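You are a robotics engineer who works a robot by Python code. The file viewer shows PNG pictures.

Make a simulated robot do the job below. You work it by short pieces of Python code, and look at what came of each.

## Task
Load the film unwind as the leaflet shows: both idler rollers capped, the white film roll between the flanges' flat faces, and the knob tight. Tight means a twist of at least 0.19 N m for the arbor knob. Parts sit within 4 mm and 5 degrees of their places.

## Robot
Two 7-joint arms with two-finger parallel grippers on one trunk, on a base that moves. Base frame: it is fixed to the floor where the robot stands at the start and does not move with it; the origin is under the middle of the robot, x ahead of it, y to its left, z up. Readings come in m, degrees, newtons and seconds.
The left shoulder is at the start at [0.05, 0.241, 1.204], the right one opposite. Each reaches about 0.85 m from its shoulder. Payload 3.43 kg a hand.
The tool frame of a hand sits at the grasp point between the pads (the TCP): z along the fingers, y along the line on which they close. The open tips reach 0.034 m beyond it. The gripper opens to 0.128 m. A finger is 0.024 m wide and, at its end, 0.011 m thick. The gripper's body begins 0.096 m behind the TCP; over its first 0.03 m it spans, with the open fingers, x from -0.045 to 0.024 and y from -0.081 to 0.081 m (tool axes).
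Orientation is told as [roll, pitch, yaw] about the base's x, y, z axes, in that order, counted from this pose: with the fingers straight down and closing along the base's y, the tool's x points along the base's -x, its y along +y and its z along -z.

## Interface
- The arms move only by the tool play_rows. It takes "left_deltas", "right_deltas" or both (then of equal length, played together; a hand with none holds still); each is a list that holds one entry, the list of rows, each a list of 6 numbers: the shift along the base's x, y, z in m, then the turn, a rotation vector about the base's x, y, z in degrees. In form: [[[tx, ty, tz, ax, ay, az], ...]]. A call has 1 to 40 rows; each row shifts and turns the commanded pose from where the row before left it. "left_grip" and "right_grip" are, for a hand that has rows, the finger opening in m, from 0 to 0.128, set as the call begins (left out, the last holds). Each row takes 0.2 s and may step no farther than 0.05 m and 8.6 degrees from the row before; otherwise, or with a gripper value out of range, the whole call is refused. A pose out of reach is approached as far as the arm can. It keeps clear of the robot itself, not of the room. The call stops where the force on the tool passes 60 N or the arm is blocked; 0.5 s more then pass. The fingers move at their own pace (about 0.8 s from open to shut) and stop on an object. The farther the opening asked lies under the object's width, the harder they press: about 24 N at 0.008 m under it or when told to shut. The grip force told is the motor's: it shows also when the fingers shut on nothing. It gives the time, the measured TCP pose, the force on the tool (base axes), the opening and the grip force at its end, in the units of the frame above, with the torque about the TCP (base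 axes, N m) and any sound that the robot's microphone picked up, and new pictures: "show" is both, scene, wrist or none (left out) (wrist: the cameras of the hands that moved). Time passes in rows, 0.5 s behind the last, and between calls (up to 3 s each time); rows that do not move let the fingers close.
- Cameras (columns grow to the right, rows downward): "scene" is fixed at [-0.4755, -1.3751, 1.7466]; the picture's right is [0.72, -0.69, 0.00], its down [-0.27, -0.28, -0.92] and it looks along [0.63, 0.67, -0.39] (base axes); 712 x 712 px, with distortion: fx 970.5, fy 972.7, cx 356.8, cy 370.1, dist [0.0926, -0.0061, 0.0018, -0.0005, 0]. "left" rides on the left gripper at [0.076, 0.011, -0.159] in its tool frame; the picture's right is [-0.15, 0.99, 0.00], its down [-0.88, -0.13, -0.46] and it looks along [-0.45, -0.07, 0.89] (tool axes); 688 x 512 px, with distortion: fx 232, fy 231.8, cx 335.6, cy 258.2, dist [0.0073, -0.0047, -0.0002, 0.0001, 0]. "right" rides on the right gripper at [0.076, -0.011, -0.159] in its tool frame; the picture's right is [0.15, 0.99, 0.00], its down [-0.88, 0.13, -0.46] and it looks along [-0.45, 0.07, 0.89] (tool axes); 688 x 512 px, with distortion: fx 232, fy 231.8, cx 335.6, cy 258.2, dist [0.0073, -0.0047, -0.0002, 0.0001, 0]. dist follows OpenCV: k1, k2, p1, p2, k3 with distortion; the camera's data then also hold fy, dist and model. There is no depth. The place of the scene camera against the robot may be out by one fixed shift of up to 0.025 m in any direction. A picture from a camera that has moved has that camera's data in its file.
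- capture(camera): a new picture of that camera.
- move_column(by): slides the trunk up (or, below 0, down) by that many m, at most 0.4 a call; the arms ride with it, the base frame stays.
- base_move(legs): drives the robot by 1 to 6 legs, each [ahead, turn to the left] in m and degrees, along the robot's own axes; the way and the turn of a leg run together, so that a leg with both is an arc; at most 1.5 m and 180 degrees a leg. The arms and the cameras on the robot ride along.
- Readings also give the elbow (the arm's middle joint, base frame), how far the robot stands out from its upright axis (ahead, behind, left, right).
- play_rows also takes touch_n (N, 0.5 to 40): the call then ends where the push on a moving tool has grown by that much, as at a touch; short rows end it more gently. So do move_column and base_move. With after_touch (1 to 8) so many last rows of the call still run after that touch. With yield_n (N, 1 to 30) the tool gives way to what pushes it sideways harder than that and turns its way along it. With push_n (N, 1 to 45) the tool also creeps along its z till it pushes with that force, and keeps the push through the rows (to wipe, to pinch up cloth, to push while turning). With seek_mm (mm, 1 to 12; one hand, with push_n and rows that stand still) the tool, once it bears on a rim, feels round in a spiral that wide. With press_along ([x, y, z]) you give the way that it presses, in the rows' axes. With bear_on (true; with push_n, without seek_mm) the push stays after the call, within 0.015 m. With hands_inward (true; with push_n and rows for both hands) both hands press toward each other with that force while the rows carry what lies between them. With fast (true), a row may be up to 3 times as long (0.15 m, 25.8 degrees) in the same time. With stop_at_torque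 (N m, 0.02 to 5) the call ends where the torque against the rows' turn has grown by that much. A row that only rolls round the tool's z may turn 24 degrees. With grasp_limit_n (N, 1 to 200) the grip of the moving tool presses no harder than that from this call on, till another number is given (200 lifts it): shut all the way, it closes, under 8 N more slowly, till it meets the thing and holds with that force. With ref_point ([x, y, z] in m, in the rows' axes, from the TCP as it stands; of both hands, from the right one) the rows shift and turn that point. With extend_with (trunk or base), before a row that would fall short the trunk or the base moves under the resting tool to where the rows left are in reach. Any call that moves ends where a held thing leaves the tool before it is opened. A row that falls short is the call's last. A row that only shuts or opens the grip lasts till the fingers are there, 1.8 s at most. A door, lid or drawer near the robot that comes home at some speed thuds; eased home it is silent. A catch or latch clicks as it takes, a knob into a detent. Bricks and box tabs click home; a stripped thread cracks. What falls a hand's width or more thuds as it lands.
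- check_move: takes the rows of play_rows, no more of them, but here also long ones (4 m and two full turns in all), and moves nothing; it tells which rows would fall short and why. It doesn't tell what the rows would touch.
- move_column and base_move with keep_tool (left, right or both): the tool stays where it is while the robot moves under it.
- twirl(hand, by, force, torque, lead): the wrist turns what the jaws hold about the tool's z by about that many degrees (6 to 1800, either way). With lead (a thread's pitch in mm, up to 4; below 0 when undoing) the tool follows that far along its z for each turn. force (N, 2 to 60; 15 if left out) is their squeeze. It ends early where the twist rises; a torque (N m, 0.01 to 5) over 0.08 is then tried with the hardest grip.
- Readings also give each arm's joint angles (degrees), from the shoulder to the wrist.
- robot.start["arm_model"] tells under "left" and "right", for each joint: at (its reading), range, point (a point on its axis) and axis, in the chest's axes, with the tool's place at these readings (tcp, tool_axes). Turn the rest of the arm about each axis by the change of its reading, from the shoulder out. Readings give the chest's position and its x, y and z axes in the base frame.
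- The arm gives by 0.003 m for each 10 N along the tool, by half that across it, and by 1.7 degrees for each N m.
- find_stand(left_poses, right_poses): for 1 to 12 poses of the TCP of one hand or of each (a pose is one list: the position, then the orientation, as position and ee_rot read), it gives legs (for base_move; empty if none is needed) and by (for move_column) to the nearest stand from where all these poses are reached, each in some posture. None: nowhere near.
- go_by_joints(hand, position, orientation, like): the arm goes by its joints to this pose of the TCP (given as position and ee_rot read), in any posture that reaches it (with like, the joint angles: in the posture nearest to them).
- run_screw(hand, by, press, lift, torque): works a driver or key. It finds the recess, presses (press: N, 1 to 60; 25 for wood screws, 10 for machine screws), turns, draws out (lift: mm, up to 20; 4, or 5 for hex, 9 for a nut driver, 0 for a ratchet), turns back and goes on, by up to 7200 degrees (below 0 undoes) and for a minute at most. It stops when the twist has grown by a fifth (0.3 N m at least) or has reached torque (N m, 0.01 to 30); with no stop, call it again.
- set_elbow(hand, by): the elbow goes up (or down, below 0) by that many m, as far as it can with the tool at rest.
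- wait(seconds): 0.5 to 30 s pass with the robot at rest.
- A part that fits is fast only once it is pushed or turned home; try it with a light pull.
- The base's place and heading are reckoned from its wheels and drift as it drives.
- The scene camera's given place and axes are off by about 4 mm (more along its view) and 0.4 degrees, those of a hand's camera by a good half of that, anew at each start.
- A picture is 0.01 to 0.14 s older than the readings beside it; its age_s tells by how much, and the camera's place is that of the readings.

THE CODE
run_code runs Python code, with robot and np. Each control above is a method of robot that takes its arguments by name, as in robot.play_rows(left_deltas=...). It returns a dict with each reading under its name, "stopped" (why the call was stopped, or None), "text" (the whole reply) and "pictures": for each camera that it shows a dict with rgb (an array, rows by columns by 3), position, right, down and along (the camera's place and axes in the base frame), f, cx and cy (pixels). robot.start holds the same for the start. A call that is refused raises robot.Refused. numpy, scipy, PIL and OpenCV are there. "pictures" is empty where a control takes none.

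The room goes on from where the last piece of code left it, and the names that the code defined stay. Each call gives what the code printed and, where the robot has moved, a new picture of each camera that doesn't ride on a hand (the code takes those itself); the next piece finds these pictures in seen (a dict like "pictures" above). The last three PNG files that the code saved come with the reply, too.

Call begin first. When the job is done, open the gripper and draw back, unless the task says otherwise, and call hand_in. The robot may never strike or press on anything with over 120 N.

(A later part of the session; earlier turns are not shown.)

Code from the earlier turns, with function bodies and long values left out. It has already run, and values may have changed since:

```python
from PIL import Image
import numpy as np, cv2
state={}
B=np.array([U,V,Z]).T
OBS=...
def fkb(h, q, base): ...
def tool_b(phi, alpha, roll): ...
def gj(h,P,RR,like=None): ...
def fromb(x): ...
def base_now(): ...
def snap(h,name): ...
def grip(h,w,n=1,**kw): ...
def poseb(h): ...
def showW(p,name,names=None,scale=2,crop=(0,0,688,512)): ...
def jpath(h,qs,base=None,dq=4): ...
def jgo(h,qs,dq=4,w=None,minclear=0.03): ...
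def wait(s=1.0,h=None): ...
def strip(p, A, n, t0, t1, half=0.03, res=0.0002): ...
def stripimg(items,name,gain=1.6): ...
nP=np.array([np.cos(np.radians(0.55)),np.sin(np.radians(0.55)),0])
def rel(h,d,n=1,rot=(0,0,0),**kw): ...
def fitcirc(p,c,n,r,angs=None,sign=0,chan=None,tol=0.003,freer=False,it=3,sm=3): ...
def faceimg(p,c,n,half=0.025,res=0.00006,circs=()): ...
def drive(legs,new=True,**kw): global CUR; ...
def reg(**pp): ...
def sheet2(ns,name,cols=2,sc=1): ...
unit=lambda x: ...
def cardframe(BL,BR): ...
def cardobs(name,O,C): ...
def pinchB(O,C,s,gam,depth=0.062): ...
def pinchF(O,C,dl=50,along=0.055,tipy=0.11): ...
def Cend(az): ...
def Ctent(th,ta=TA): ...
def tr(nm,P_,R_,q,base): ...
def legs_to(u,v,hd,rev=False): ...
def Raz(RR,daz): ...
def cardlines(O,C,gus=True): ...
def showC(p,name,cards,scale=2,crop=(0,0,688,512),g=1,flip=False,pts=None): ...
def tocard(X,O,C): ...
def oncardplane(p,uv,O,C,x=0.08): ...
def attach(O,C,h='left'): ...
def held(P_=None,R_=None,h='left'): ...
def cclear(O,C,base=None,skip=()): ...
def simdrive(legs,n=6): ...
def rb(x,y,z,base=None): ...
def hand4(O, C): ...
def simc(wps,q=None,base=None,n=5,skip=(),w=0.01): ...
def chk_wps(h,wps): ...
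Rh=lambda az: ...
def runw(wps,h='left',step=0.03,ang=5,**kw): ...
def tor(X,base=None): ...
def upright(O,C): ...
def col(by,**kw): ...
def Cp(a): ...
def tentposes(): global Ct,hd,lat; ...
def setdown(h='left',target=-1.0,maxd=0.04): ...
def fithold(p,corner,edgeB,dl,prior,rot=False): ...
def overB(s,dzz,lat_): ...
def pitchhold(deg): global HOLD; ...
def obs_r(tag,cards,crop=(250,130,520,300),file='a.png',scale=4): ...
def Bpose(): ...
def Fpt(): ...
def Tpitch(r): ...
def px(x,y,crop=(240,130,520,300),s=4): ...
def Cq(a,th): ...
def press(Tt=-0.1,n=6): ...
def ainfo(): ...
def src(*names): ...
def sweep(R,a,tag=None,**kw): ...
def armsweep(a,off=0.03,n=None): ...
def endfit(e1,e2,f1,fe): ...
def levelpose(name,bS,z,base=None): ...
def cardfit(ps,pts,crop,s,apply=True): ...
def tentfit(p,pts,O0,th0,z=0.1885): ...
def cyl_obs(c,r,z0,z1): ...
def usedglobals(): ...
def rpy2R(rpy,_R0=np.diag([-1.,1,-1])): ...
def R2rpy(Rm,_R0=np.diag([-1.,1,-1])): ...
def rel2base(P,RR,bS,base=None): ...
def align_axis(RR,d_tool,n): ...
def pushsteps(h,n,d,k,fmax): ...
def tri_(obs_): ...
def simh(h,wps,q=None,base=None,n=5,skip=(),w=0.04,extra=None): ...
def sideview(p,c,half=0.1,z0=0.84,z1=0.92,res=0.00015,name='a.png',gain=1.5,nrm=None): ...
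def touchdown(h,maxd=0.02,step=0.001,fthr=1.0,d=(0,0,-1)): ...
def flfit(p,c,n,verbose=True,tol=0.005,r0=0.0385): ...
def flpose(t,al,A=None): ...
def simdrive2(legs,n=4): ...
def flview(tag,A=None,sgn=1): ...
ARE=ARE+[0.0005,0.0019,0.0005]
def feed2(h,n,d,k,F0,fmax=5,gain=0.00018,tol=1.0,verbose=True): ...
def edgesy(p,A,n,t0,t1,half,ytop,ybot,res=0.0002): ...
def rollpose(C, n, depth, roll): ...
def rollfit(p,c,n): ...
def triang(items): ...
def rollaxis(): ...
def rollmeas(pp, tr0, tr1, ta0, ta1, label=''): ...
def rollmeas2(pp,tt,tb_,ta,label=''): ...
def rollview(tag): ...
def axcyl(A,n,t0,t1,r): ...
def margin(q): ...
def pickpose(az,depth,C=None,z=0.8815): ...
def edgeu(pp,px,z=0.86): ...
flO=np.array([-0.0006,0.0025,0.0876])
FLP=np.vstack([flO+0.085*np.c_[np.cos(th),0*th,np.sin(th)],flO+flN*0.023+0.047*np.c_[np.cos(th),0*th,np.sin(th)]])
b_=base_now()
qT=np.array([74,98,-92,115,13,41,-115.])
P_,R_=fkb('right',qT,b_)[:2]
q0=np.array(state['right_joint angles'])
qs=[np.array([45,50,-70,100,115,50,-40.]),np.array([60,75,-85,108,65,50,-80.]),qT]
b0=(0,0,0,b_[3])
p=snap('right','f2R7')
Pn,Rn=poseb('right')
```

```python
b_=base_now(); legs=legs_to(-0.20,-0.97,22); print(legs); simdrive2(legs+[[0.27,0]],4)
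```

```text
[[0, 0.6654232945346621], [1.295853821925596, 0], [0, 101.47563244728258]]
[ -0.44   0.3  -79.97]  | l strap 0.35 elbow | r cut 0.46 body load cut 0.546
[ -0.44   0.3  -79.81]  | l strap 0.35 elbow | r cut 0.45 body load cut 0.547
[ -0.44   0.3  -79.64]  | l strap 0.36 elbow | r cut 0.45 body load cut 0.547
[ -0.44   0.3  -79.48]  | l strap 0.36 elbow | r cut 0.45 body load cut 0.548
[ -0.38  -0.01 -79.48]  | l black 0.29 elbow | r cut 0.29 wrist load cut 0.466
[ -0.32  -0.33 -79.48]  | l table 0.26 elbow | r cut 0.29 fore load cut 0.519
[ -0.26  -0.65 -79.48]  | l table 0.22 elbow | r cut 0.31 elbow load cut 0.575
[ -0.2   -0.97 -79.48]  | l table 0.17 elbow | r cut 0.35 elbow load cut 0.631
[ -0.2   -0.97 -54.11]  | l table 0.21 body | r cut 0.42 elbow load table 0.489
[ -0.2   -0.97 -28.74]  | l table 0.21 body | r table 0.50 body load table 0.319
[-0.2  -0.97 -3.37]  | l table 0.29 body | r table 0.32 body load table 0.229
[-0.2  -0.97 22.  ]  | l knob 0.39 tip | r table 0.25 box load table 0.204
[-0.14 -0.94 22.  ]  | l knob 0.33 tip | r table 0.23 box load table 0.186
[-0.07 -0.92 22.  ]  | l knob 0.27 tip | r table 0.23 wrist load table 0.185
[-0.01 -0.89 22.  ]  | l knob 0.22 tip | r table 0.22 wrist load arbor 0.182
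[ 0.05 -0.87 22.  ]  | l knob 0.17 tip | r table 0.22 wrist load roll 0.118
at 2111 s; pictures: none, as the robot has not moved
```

```python
r=drive(legs)
pl=snap('left','g1L'); pr=snap('right','g1R')
showW(pl,'a.png'); showW(pr,'b.png')
```

```text
stand 96 [-0.2101 -0.9805 21.5924  1.2169] None  [0.486, 0.28, 0.549, 0.607]
at 2122 s; pictures: scene, a.png, b.png
```

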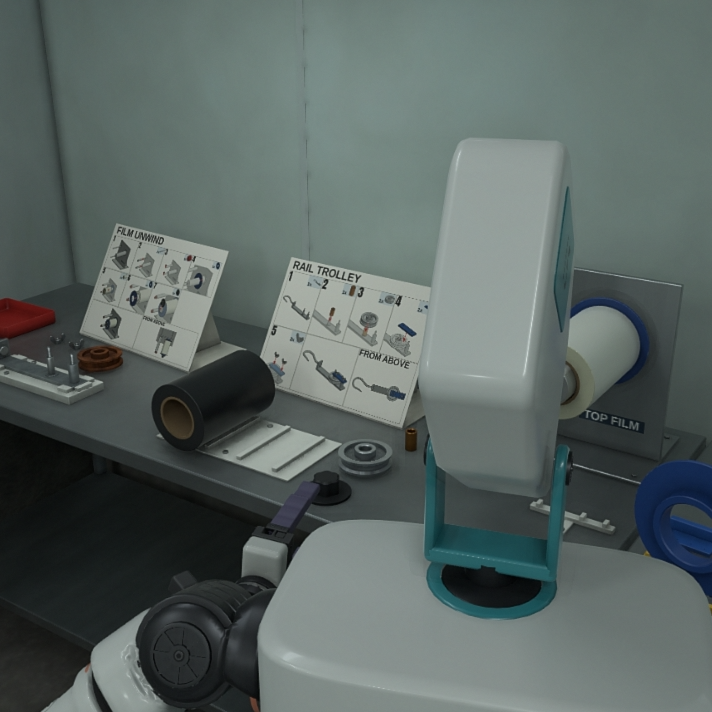

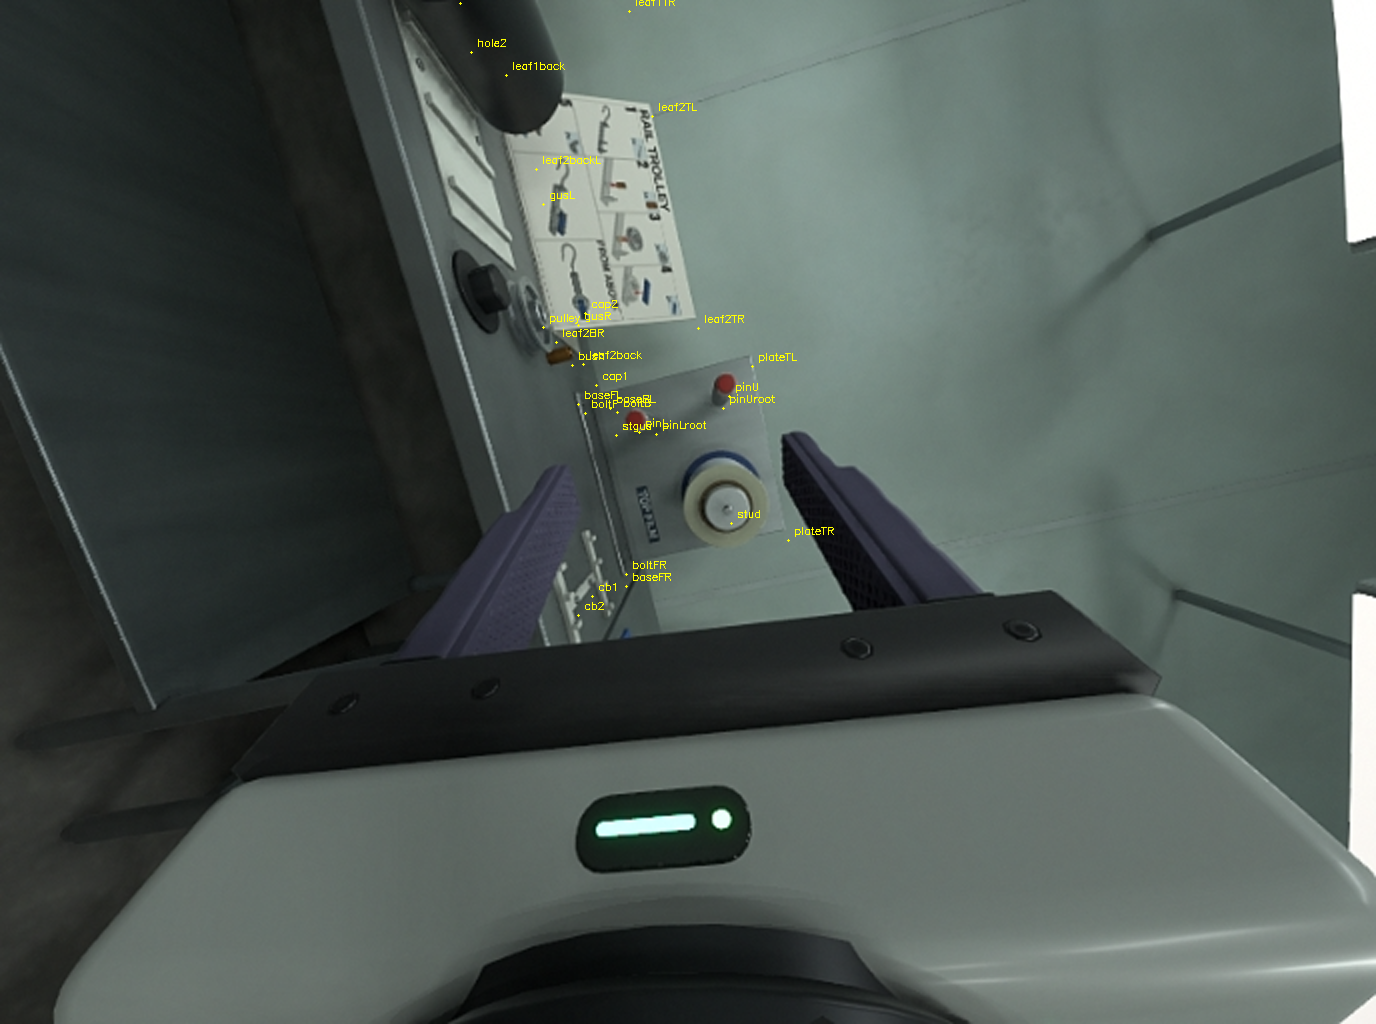

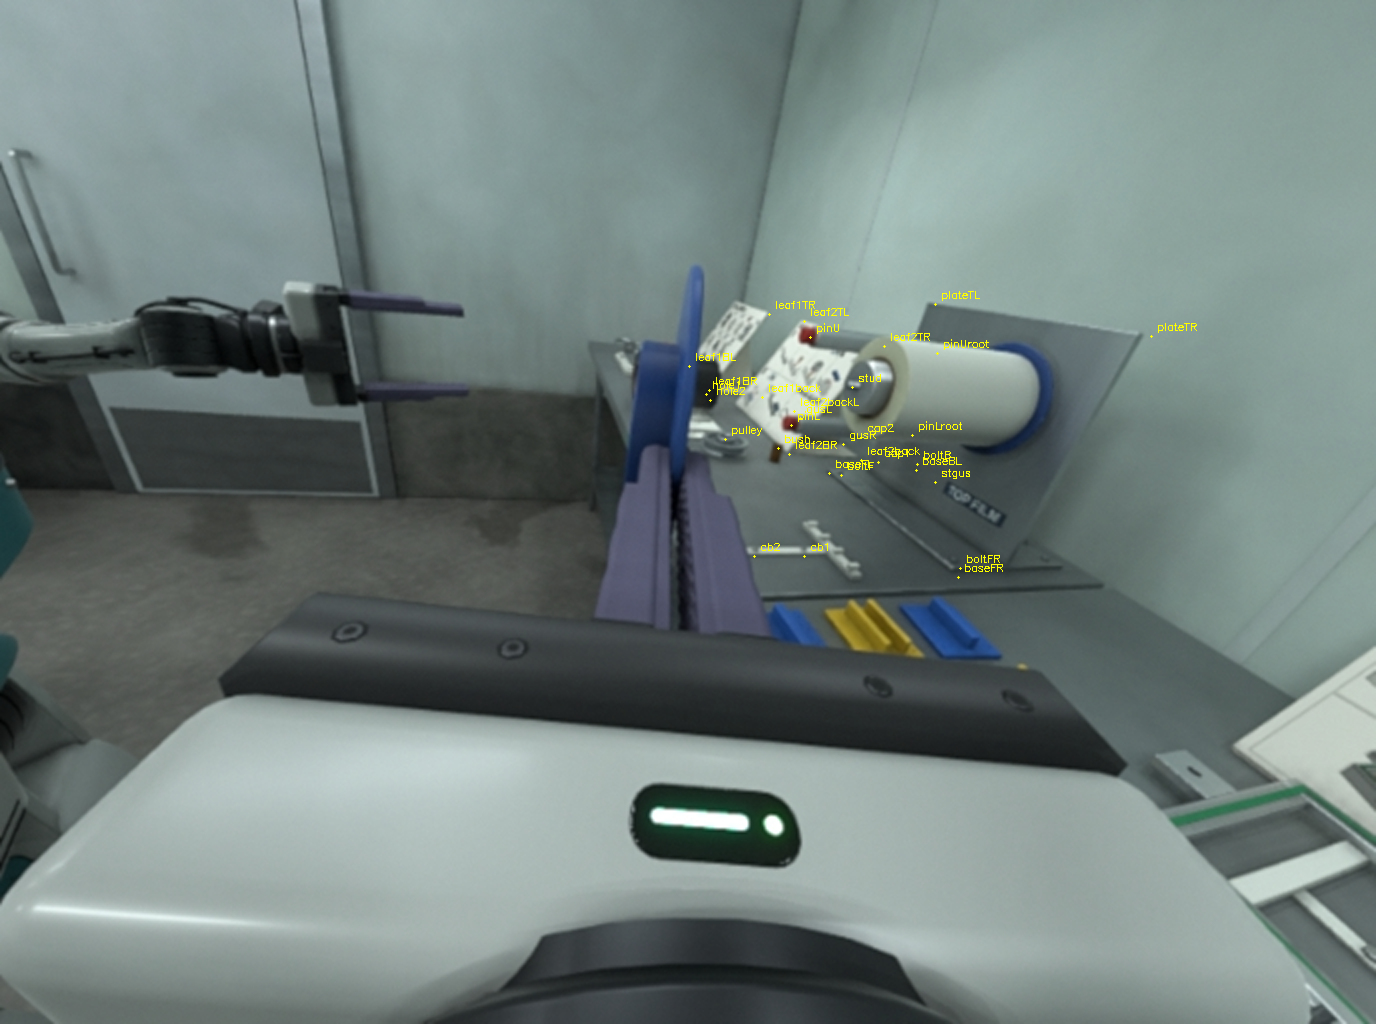

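```python
r=drive([[0.26,0]])
wait(0.5)
pl=snap('left','g2L'); pr=snap('right','g2R')
showW(pl,'a.png',names=['plateTL','plateTR','stud','baseFL','baseFR','boltFR','boltF','bush','pulley','cb1','cb2','leaf2TR']); showW(pr,'b.png',names=['plateTL','plateTR','stud','baseFL','baseFR','boltFR','boltF','bush','pulley','cb1','cb2','leaf2TR'])
```

```text
stand 97 [ 0.0292 -0.8865 21.4971  1.2177] None  [0.486, 0.28, 0.549, 0.607]
left P [ 0.3466 -0.4633  1.073 ] F [0.38 0.03 0.42] T [-0.011 -0.049 -0.02 ] w 0.0918 gf 0.0 
right P [ 0.5393 -0.992   1.131 ] F [-0.15 -0.05 -2.06] T [-0.173  0.007  0.01 ] w 0.005 gf 24.1
at 2125 s; pictures: scene, a.png, b.png
```

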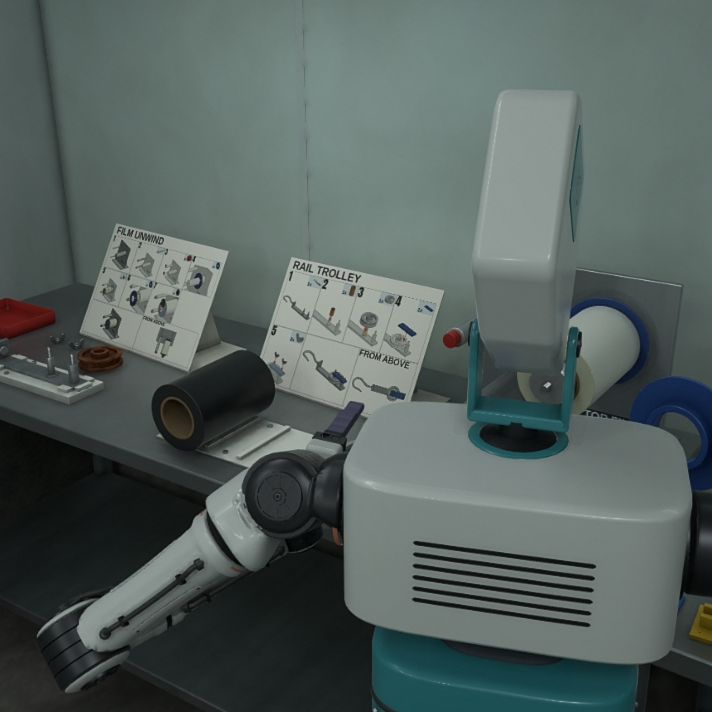

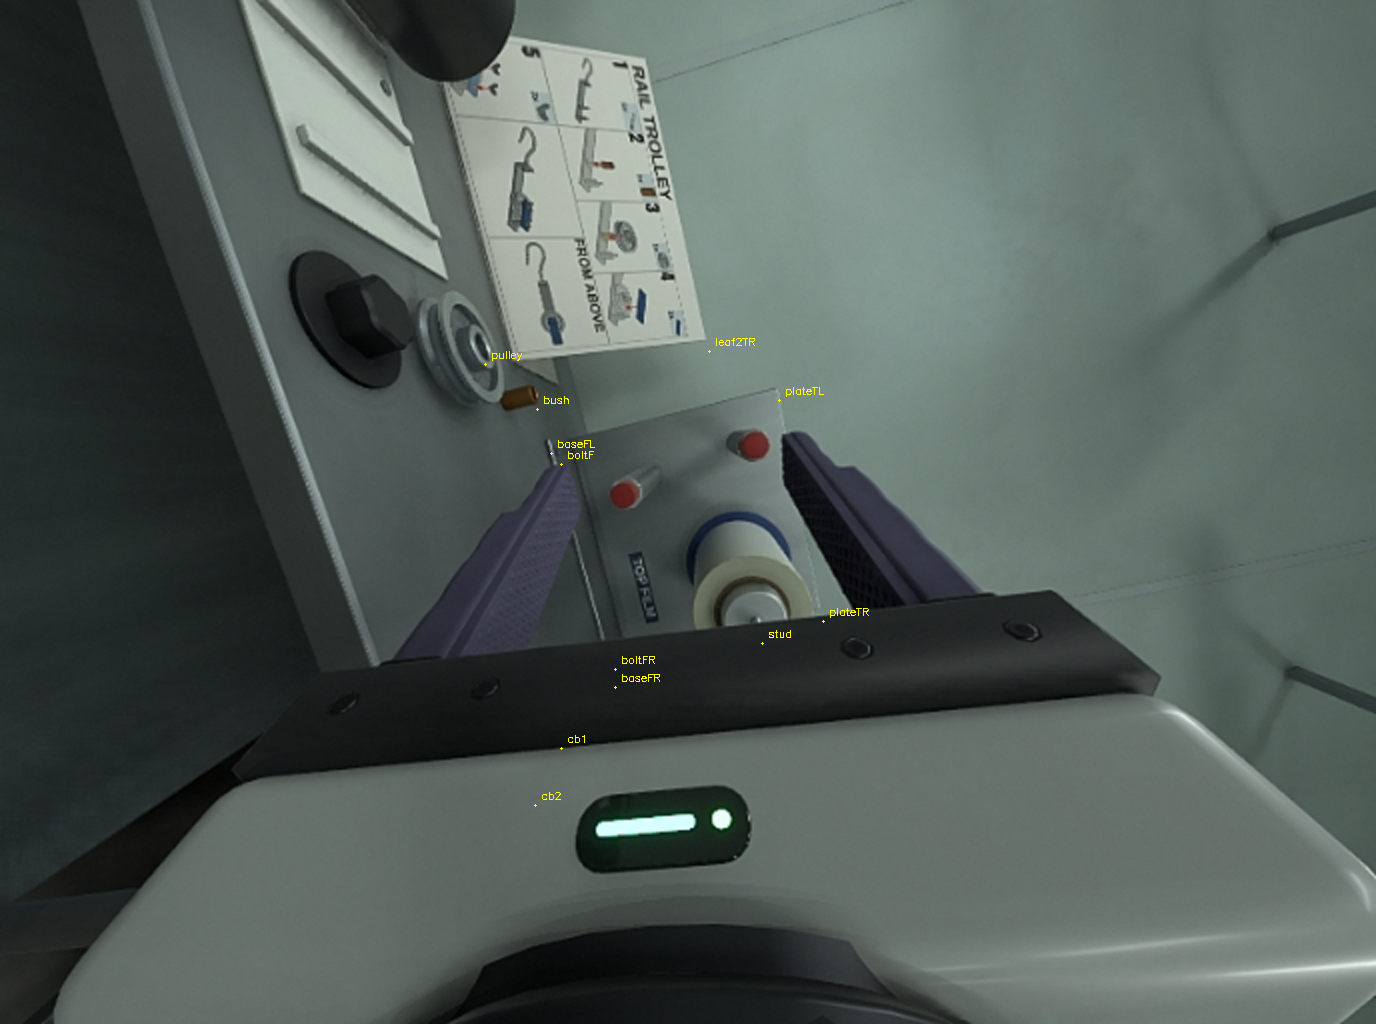

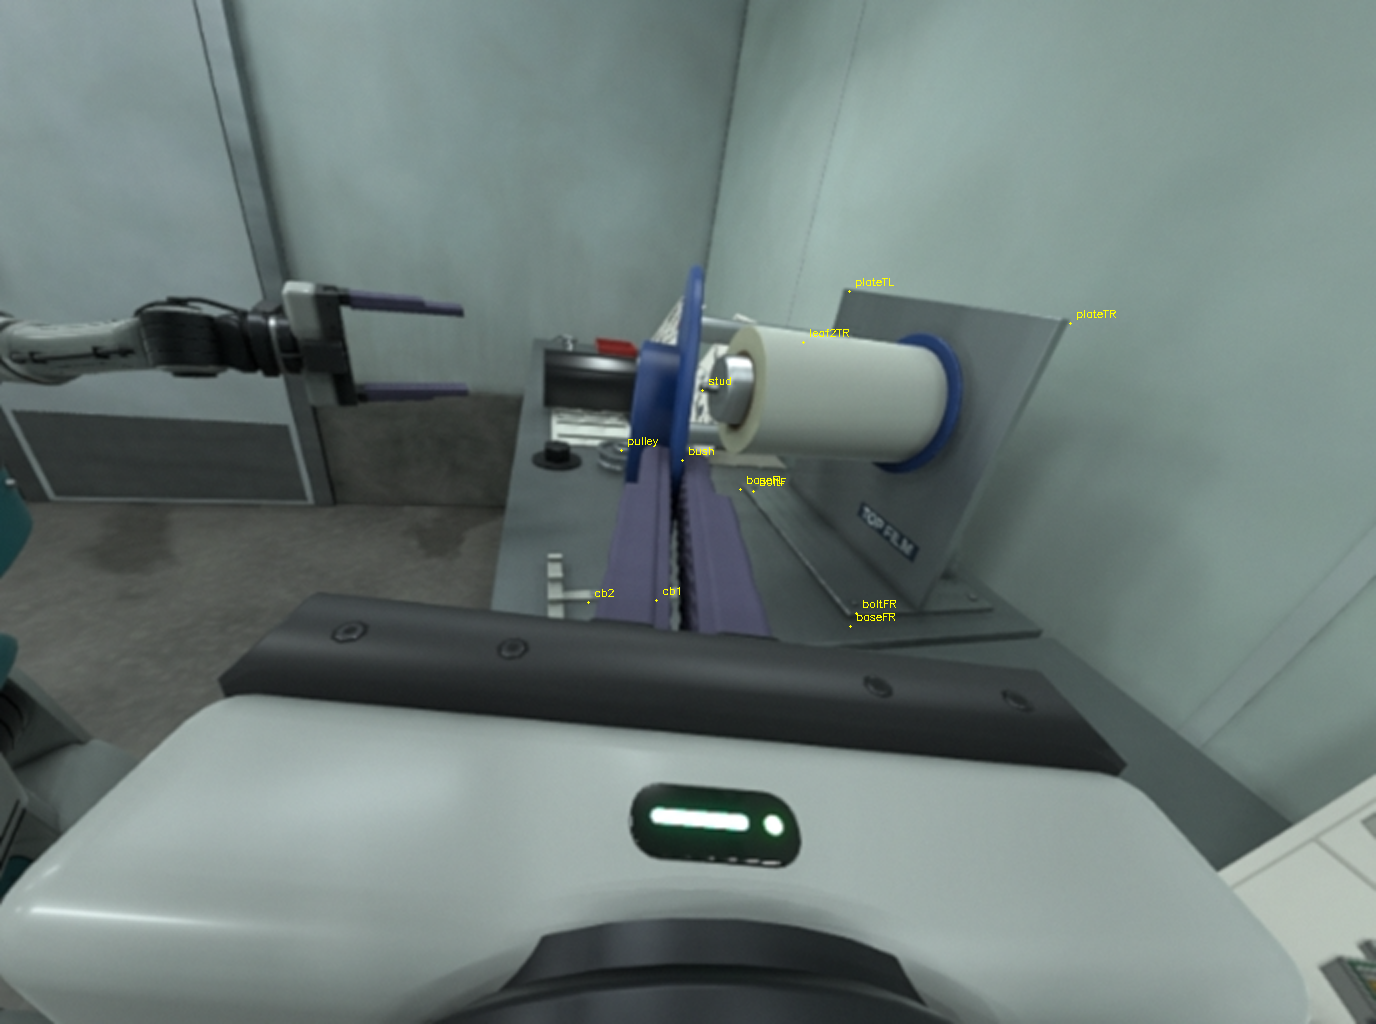

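```python
reg(g2L=dict(plateTL=(777,388),pulley=(481,347),bush=(535,395),leaf2TR=(706,340),baseFL=(548,440),stud=(755,621)),
    g2R=dict(plateTL=(846,289),plateTR=(1065,319),baseFR=(849,618),boltFR=(853,604),stud=(702,386),pulley=(619,447),cb2=(587,595)))
print(base_now())
Rp=tool_b(0.55,90,-90)
wl=[(ARE+nP*-0.20+np.array([0,0.08,0]),tool_b(8,90,-90)),(ARE+nP*-0.17+np.array([0,-0.02,0]),Rp)]
simh('left',wl,w=0.11); chk_wps('left',wl)
```

```text
stand 97 [-0.006  -0.0413] -1.0294135107621651 rms 1.26 (0.02215544963035356, -0.8992318342057516, 21.146352317721835, 1.2177)
(0.02215544963035356, -0.8992318342057516, 21.146352317721835, 1.2177)
[ 0.469 -0.584  1.102] arm ('arbor', 0.169, 'tip') load  e 0.0 [ 15.  32. -34. 133. -19. -50. -41.] elb [ 0.01 -0.48  0.96]
[ 0.499 -0.684  1.102] arm ('arbor', 0.126, 'tip') load  e 0.0 [ 21.  20. -45. 128. -22. -52. -46.] elb [ 0.06 -0.53  0.95]
every row is in reach
at 2125 s; pictures: scene
```

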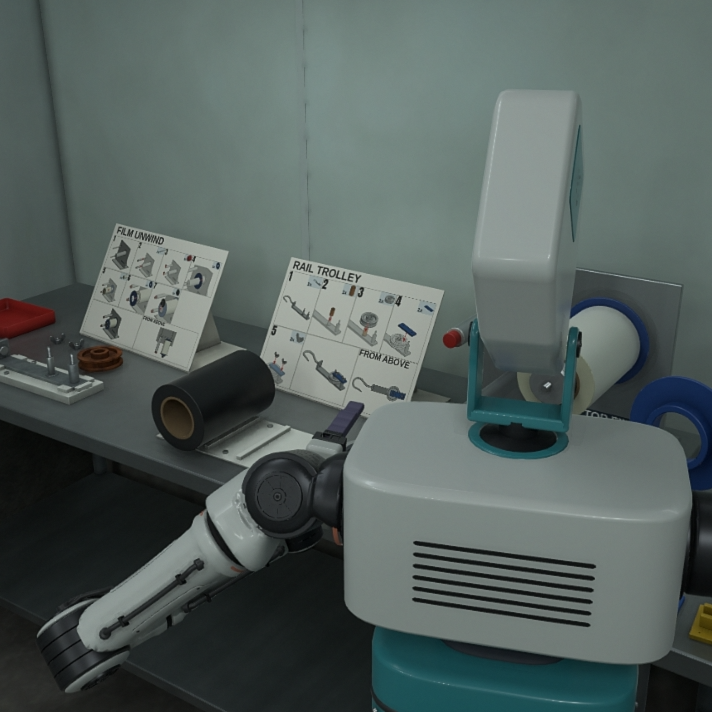

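```python
grip('left',0.12)
wl=[wl[0],(ARE+nP*-0.17+np.array([0,-0.07,-0.008]),Rp)]
simh('left',wl,w=0.12); chk_wps('left',wl)
runw(wl,h='left'); wait(0.7,'left')
pl=snap('left','g3L'); pr=snap('right','g3R')
ca,ra,ea=fitcirc(pl,ARE,nP,0.0365,tol=0.005,freer=True); print('arbor',ca,ra,ea)
cr,rr,er=fitcirc(pl,ARE+nP*0.0244,nP,0.0705,tol=0.005,freer=True); print('roll',cr,rr,er)
im=faceimg(pl,ARE,nP,half=0.08,res=0.00016,circs=[(ARE,0.0375),(ARE,0.005),(ARE-nP*0.021,0.005),(ARE+nP*0.0244,0.0705)])
Image.fromarray(im).save('a.png')
stripimg([strip(pr,ARE,nP,-0.07,0.12,half=0.08,res=0.0002)],'b.png',gain=1.3)
```

```text
left p [0.4278, -0.355, 1.0729] rot [90.3, 5.6, -59.4] F [-0.4, 0.0, 0.4] T [0.01, 0.0, 0.0] w 0.1202 gf 0.0 J [-24.4, 49.6, -4.6, 144.3, -33.7, -39.9, -23.9]
  | left joints allow a turn about the tool's z of: [0.0, 0.0] | stops so far: 2
[ 0.469 -0.584  1.102] arm ('arbor', 0.17, 'tip') load  e 0.0 [ 15.  32. -34. 133. -19. -50. -41.] elb [ 0.01 -0.48  0.96]
[ 0.499 -0.734  1.094] arm ('arbor', 0.134, 'tip') load  e 0.0 [ 20.  12. -50. 125. -31. -54. -46.] elb [ 0.07 -0.57  0.93]
every row is in reach
   [ 16.  33. -34. 133. -20. -50. -40.] elb [ 0.0058 -0.4758  0.9661] [('arbor', 0.17, 'tip'), ('table', 0.175, 'body')]
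   [ 20.  12. -51. 125. -31. -55. -46.] elb [ 0.0748 -0.5689  0.9345] [('arbor', 0.135, 'tip'), ('roll', 0.161, 'tip')]
left P [ 0.4979 -0.736   1.0933] F [-0.23 -0.09  0.19] T [-0.009 -0.039 -0.03 ] w 0.1202 gf 0.1 
arbor [ 0.6685 -0.662   1.1004] 0.0367353966662509 0.0007018522282695766
roll [ 0.6929 -0.6617  1.0992] 0.06928278515788075 0.00043805161188438123
at 2130 s; pictures: scene, a.png, b.png
```

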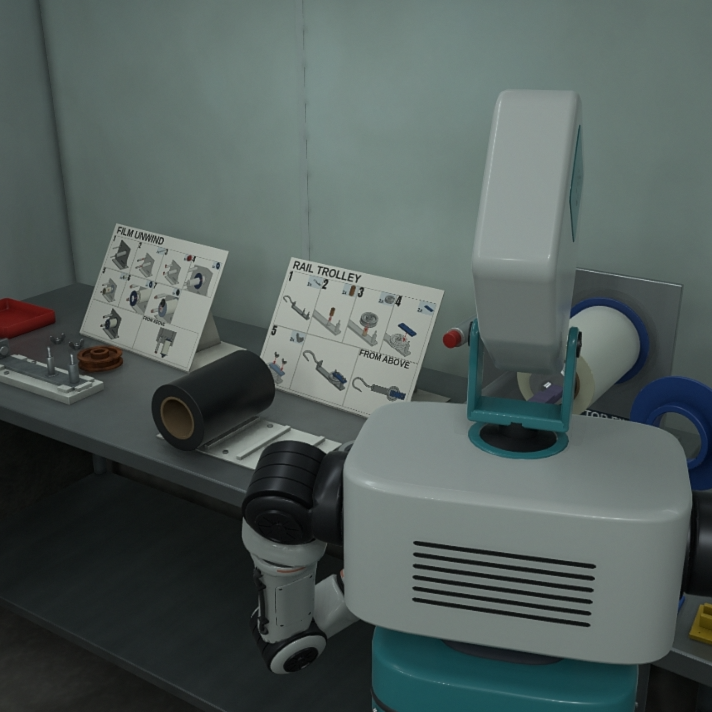

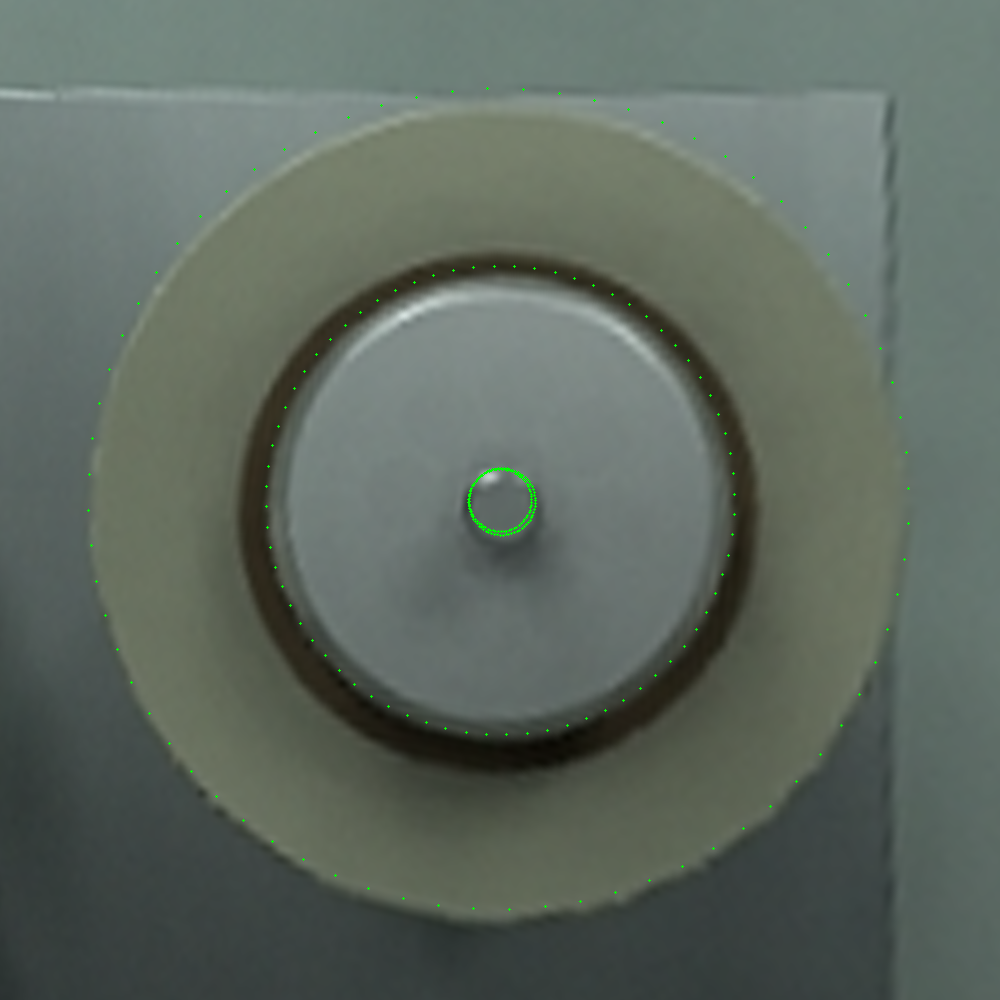

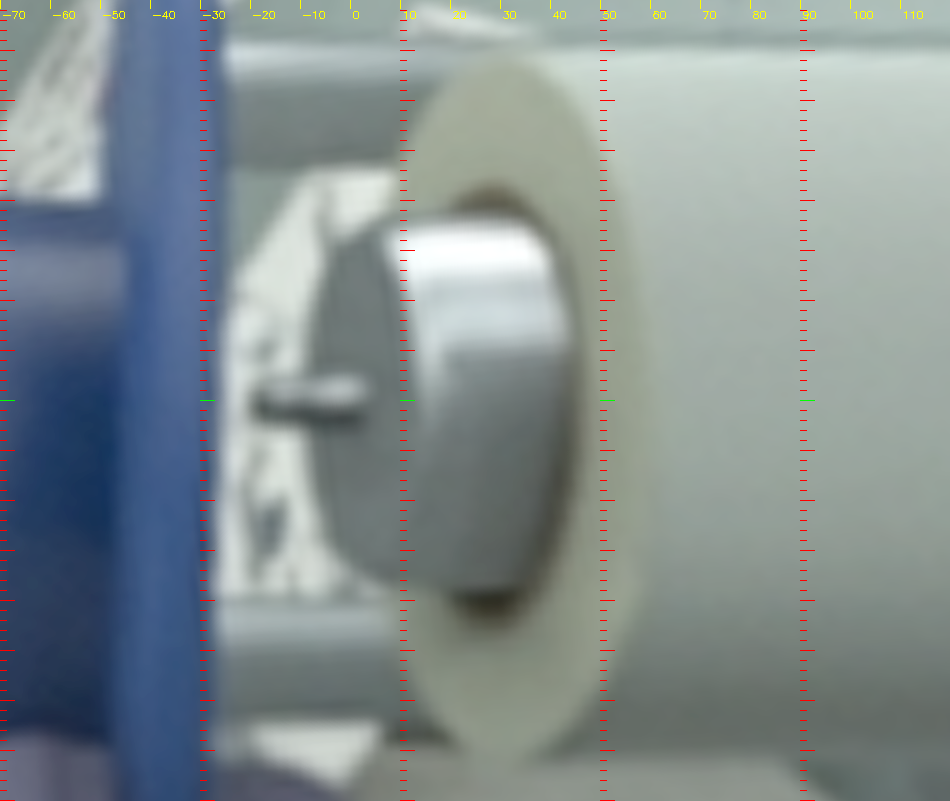

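```python
ARE=np.array([0.6703,-0.662,1.101])
OBS['roll']=axcyl(ARE,nP,0.0244,0.245,0.071)
Pm,Rm=flpose(-0.05,90)
wr_=[(Pm+np.array([-0.01,-0.16,0.01]),Rm),(Pm,Rm)]
simh('right',wr_,w=0.005,extra=FLP); chk_wps('right',wr_)
runw(wr_,h='right',step=0.015,ang=3); wait(1,'right')
def flview2(tag):
    pr=snap('right',tag+'R'); pl=snap('left',tag+'L'); P_,R_=poseb('right'); cm_=P_+R_@flO; t=(cm_-ARE)@nP
    co,ro,eo=fitcirc(pl,cm_-nP*0.004,nP,0.085,chan=[-1,0,1],sign=-1,freer=True,tol=0.007,angs=[(200,520)])
    ch,rh,eh=fitcirc(pl,cm_-nP*0.023+(co-cm_+nP*0.004),nP,0.0385,chan=[-1,0,1],sign=1,freer=True,tol=0.004)
    print('model face',np.round(cm_,4),'t',round(t,4),'| outer off',np.round((co-ARE-nP*((co-ARE)@nP))*1000,1),round(ro,4),round(eo,4),'| bore off',np.round((ch-ARE-nP*((ch-ARE)@nP))*1000,1),round(rh,4),round(eh,4),'| normal',np.round(R_[:,1],4))
    Image.fromarray(np.clip(faceimg(pl,ARE,nP,half=0.06,res=0.00012,circs=[(ARE,0.0375),(ARE-nP*0.021,0.005),(ch,rh)]).astype(float)*1.4,0,255).astype(np.uint8)).save('a.png')
    stripimg([strip(pr,ARE,nP,-0.09,0.07,half=0.09,res=0.0002)],'b.png',gain=1.3); return pr,pl,co,ch
pr,pl,co,ch=flview2('g4')
```

```text
[ 0.609 -0.91   1.112] arm ('roll', 0.161, 'tip') load ('arbor', 0.066) e 0.0 [  65.   68.  -76.   87.   -1.   51. -102.] elb [ 0.37 -1.32  1.16]
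[ 0.619 -0.75   1.102] arm ('arbor', 0.035, 'tip') load ('arbor', 0.037) e 0.0 [  69.   45.  -79.   80.   -5.   36. -101.] elb [ 0.43 -1.22  1.14]
every row is in reach
   [  63.   68.  -73.   88.   -3.   51. -101.] elb [ 0.3719 -1.322   1.1613] [('roll', 0.16, 'tip'), ('arbor', 0.177, 'tip')]
   [ 68.  45. -76.  79.  -8.  36. -99.] elb [ 0.4341 -1.2174  1.1328] [('arbor', 0.033, 'tip'), ('roll', 0.058, 'finger')]
right P [ 0.6197 -0.751   1.1027] F [ 0.18  0.16 -1.79] T [-0.167 -0.014 -0.02 ] w 0.005 gf 23.7 
model face [ 0.6215 -0.6634  1.1027] t -0.0488 | outer off [-0.1  6.   2.1] 0.0847 0.0002 | bore off [-0.1  6.   3.9] 0.0363 0.0005 | normal [1.     0.0082 0.0009]
at 2137 s; pictures: scene, a.png, b.png
```

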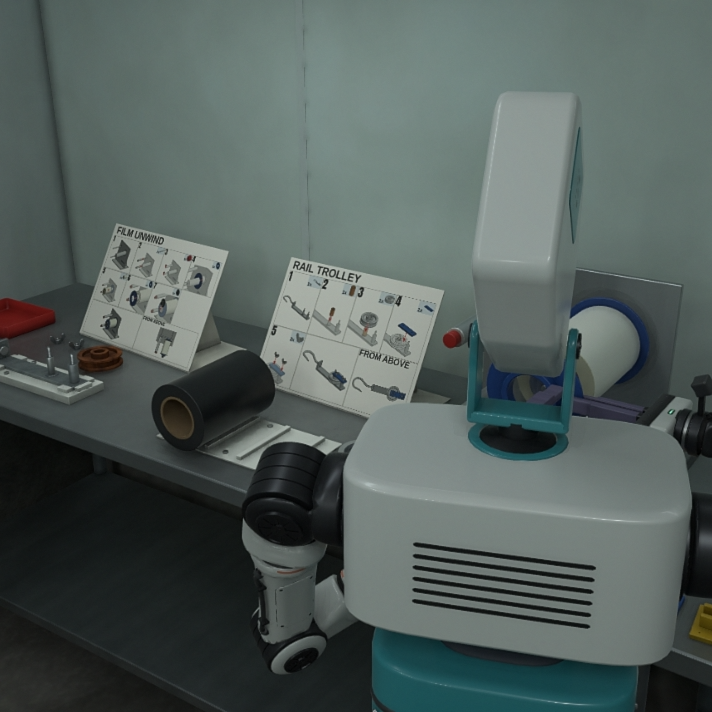

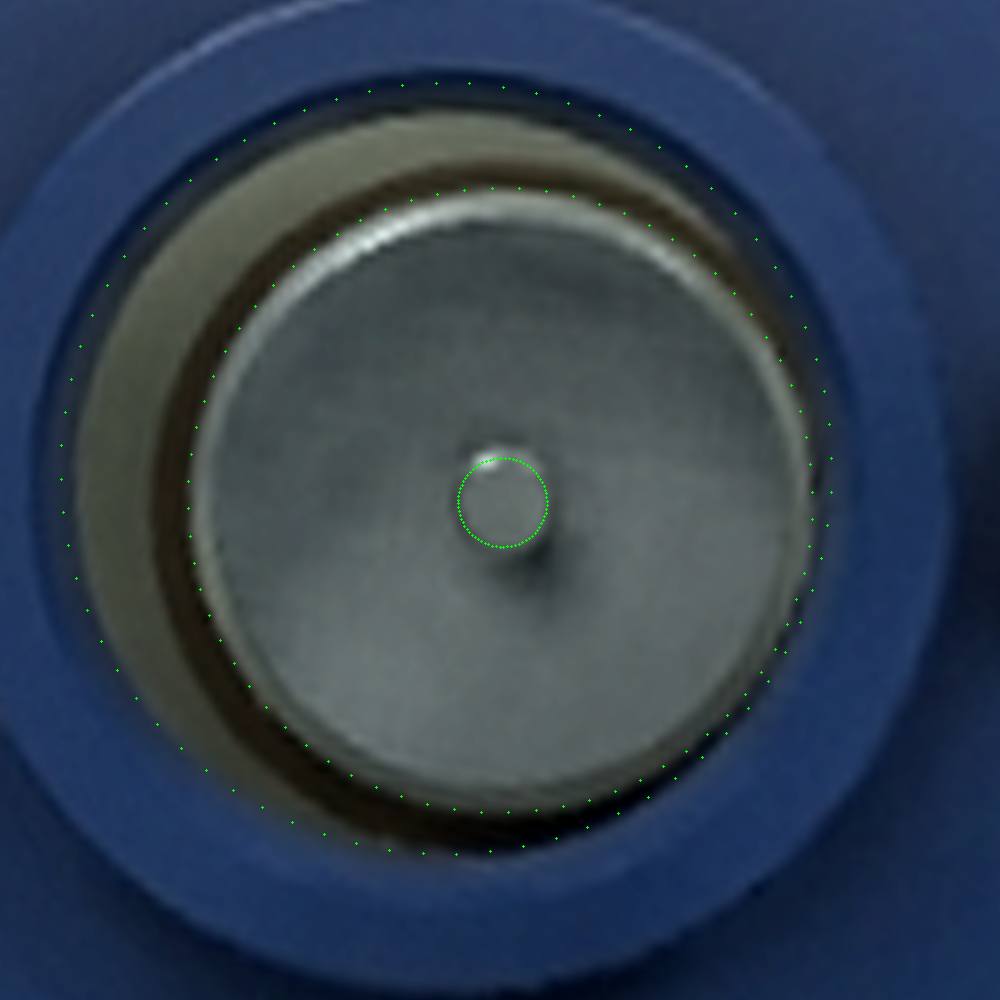

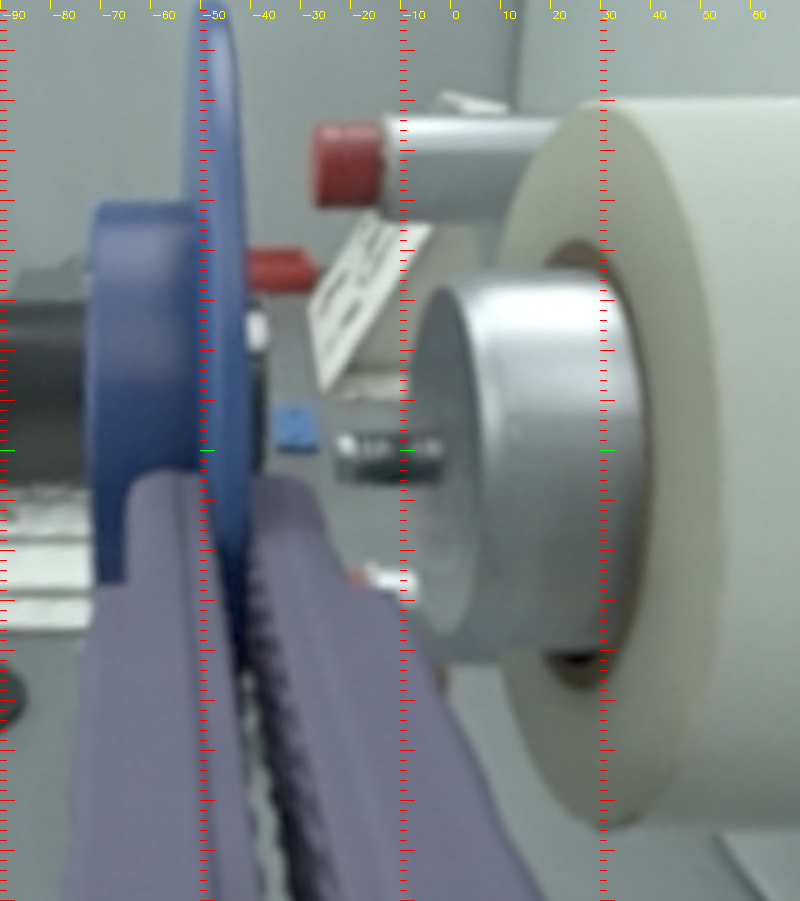

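```python
rel('right',(0,-0.006,-0.0021),2)
rel('right',nP*0.031,8,touch_n=3); wait(1,'right')
pr,pl,co,ch=flview2('g5')
```

```text
right P [ 0.6194 -0.7556  1.0998] F [ 0.4  0.6 -2.2] T [-0.15 -0.02  0.03] w 0.005  
right P [ 0.6495 -0.7554  1.0992] F [ 0.  -0.8 -1.7] T [-0.16 -0.   -0.02] w 0.005  
right P [ 0.6495 -0.7557  1.0992] F [-0.17  0.11 -1.89] T [-0.206 -0.005  0.03 ] w 0.005 gf 23.7 
model face [ 0.6513 -0.6681  1.0991] t -0.019 | outer off [-0.   0.4 -0.2] 0.0843 0.0001 | bore off [-0.   0.5  1.5] 0.0363 0.0005 | normal [1.     0.0082 0.0006]
at 2140 s; pictures: scene, a.png, b.png
```

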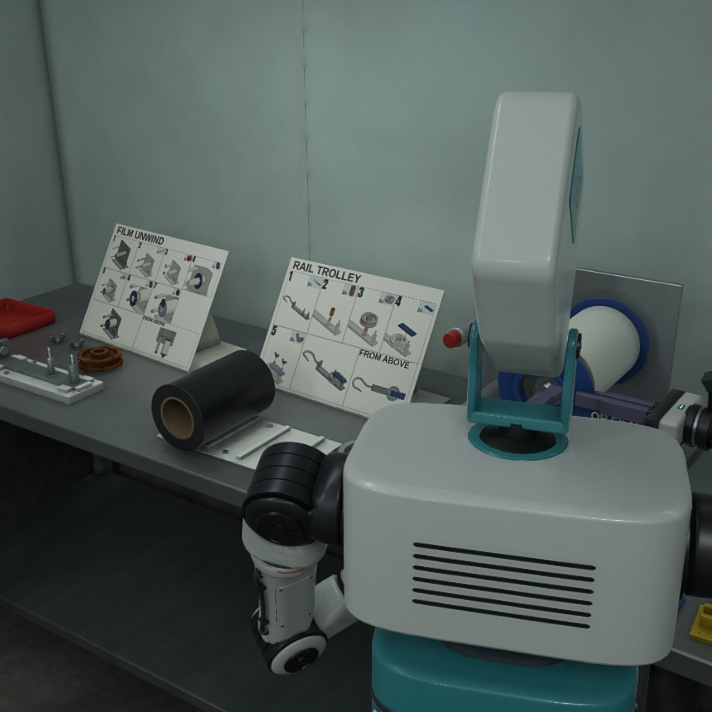

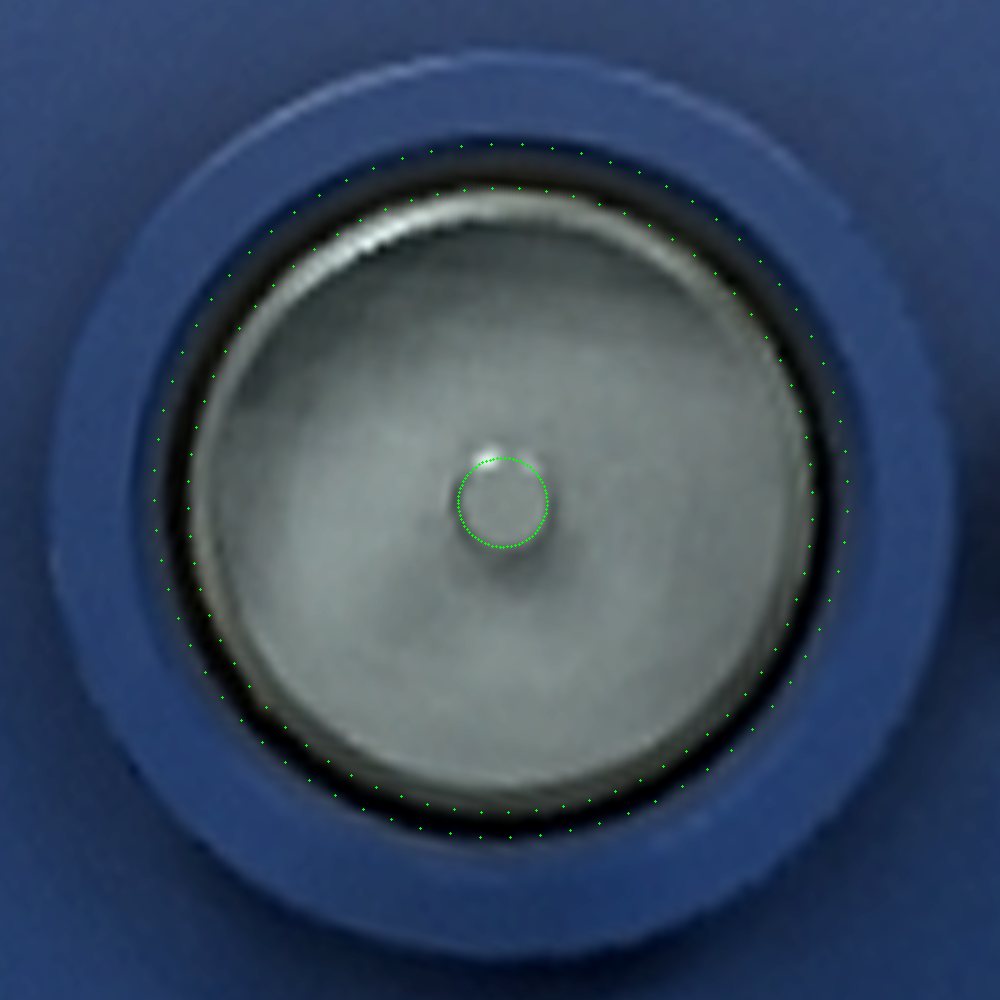

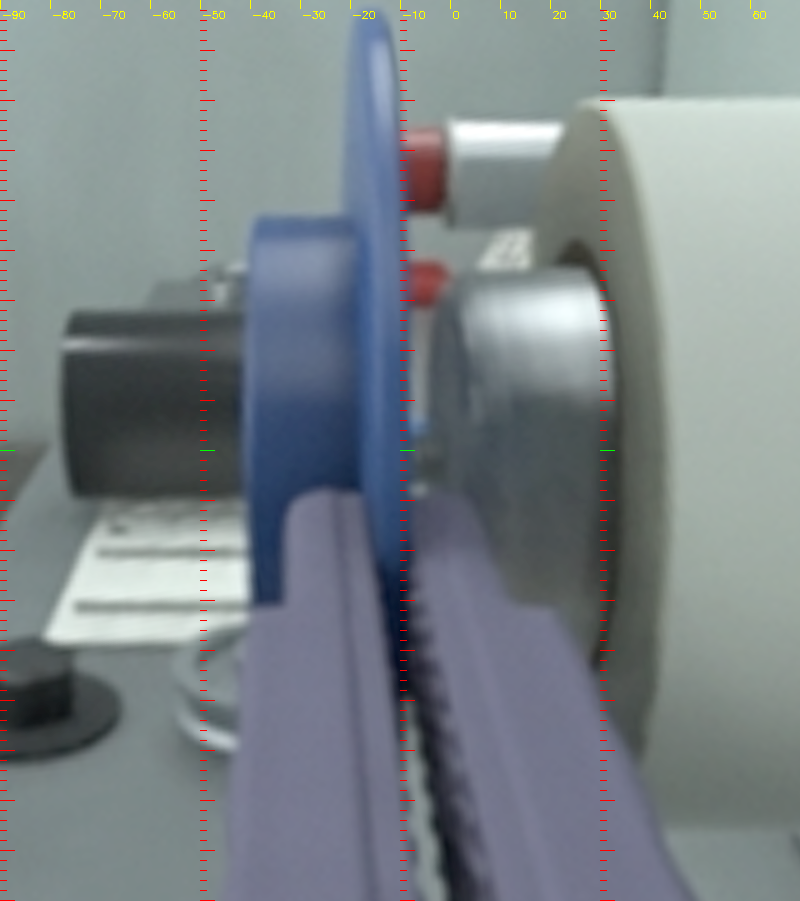

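```python
r=wait(1,'right'); F0=B.T@np.array(r['right_mean force'])
ok=feed2('right',nP,0.002,15,F0,fmax=2.0,gain=0.00018,tol=1.0)
pr,pl,co,ch=flview2('g6')
```

```text
right P [ 0.6496 -0.7556  1.0992] F [-0.16  0.29 -1.94] T [-0.201 -0.027  0.01 ] w 0.005 gf 24.4 
0 [4.8 0.1 1. ] F [ 0.4 -0.3  0. ] T [-0.17 -0.01 -0.01] 0.005  
1 [ 5.7 -1.2  1.3] F [ 0.2 -0.3 -0.1] T [-0.15 -0.03  0.01] 0.005  
2 [ 7.3 -1.8  0.9] F [ 0.4 -0.4 -0.2] T [-0.18  0.01 -0.02] 0.005  
3 [10.2 -0.8  0.9] F [ 0.4 -0.2 -0.2] T [-0.17  0.01  0.01] 0.005  
4 [12.5 -0.4  1.5] F [ 0.2 -0.1  0.4] T [-0.2   0.    0.03] 0.005  
5 [13.6 -1.1 -0.1] F [ 0.3 -0.2 -0.3] T [-0.19  0.01  0.02] 0.005  
6 [15.4 -0.9  1.1] F [ 0.7 -0.2 -0.2] T [-0.2  -0.01  0.01] 0.005  
7 [18.6 -1.3  2.2] F [ 0.3 -0.4 -0. ] T [-0.17 -0.01  0.02] 0.005  
8 [19.2 -0.2  1.8] F [ 0.1 -0.3 -0.2] T [-0.17 -0.04 -0.02] 0.005  
9 [21.7  0.2  0.6] F [ 0.1 -0.9  0.2] T [-0.18 -0.01  0.02] 0.005  
10 [23.  -0.1  1.1] F [ 0.3  0.2 -0.6] T [-0.13 -0.03 -0.03] 0.005  
11 [26.5 -1.2  0.9] F [ 0.1 -0.2 -0.2] T [-0.16 -0.04  0.01] 0.005  
12 [27.9 -1.5 -0.8] F [-0.1 -0.2 -0.5] T [-0.19  0.01  0.02] 0.005  
13 [28.  -1.5 -0.8] F [-2.8 -0.6 -0.8] T [-0.13  0.05  0.  ] 0.005  
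model face [ 0.6792 -0.6695  1.0981] t 0.0088 | outer off [ 0.  -0.8 -0.4] 0.0846 0.0002 | bore off [ 0.  -1.  -0.1] 0.038 0.0002 | normal [1.     0.01   0.0001]
at 2158 s; pictures: scene, a.png, b.png
```

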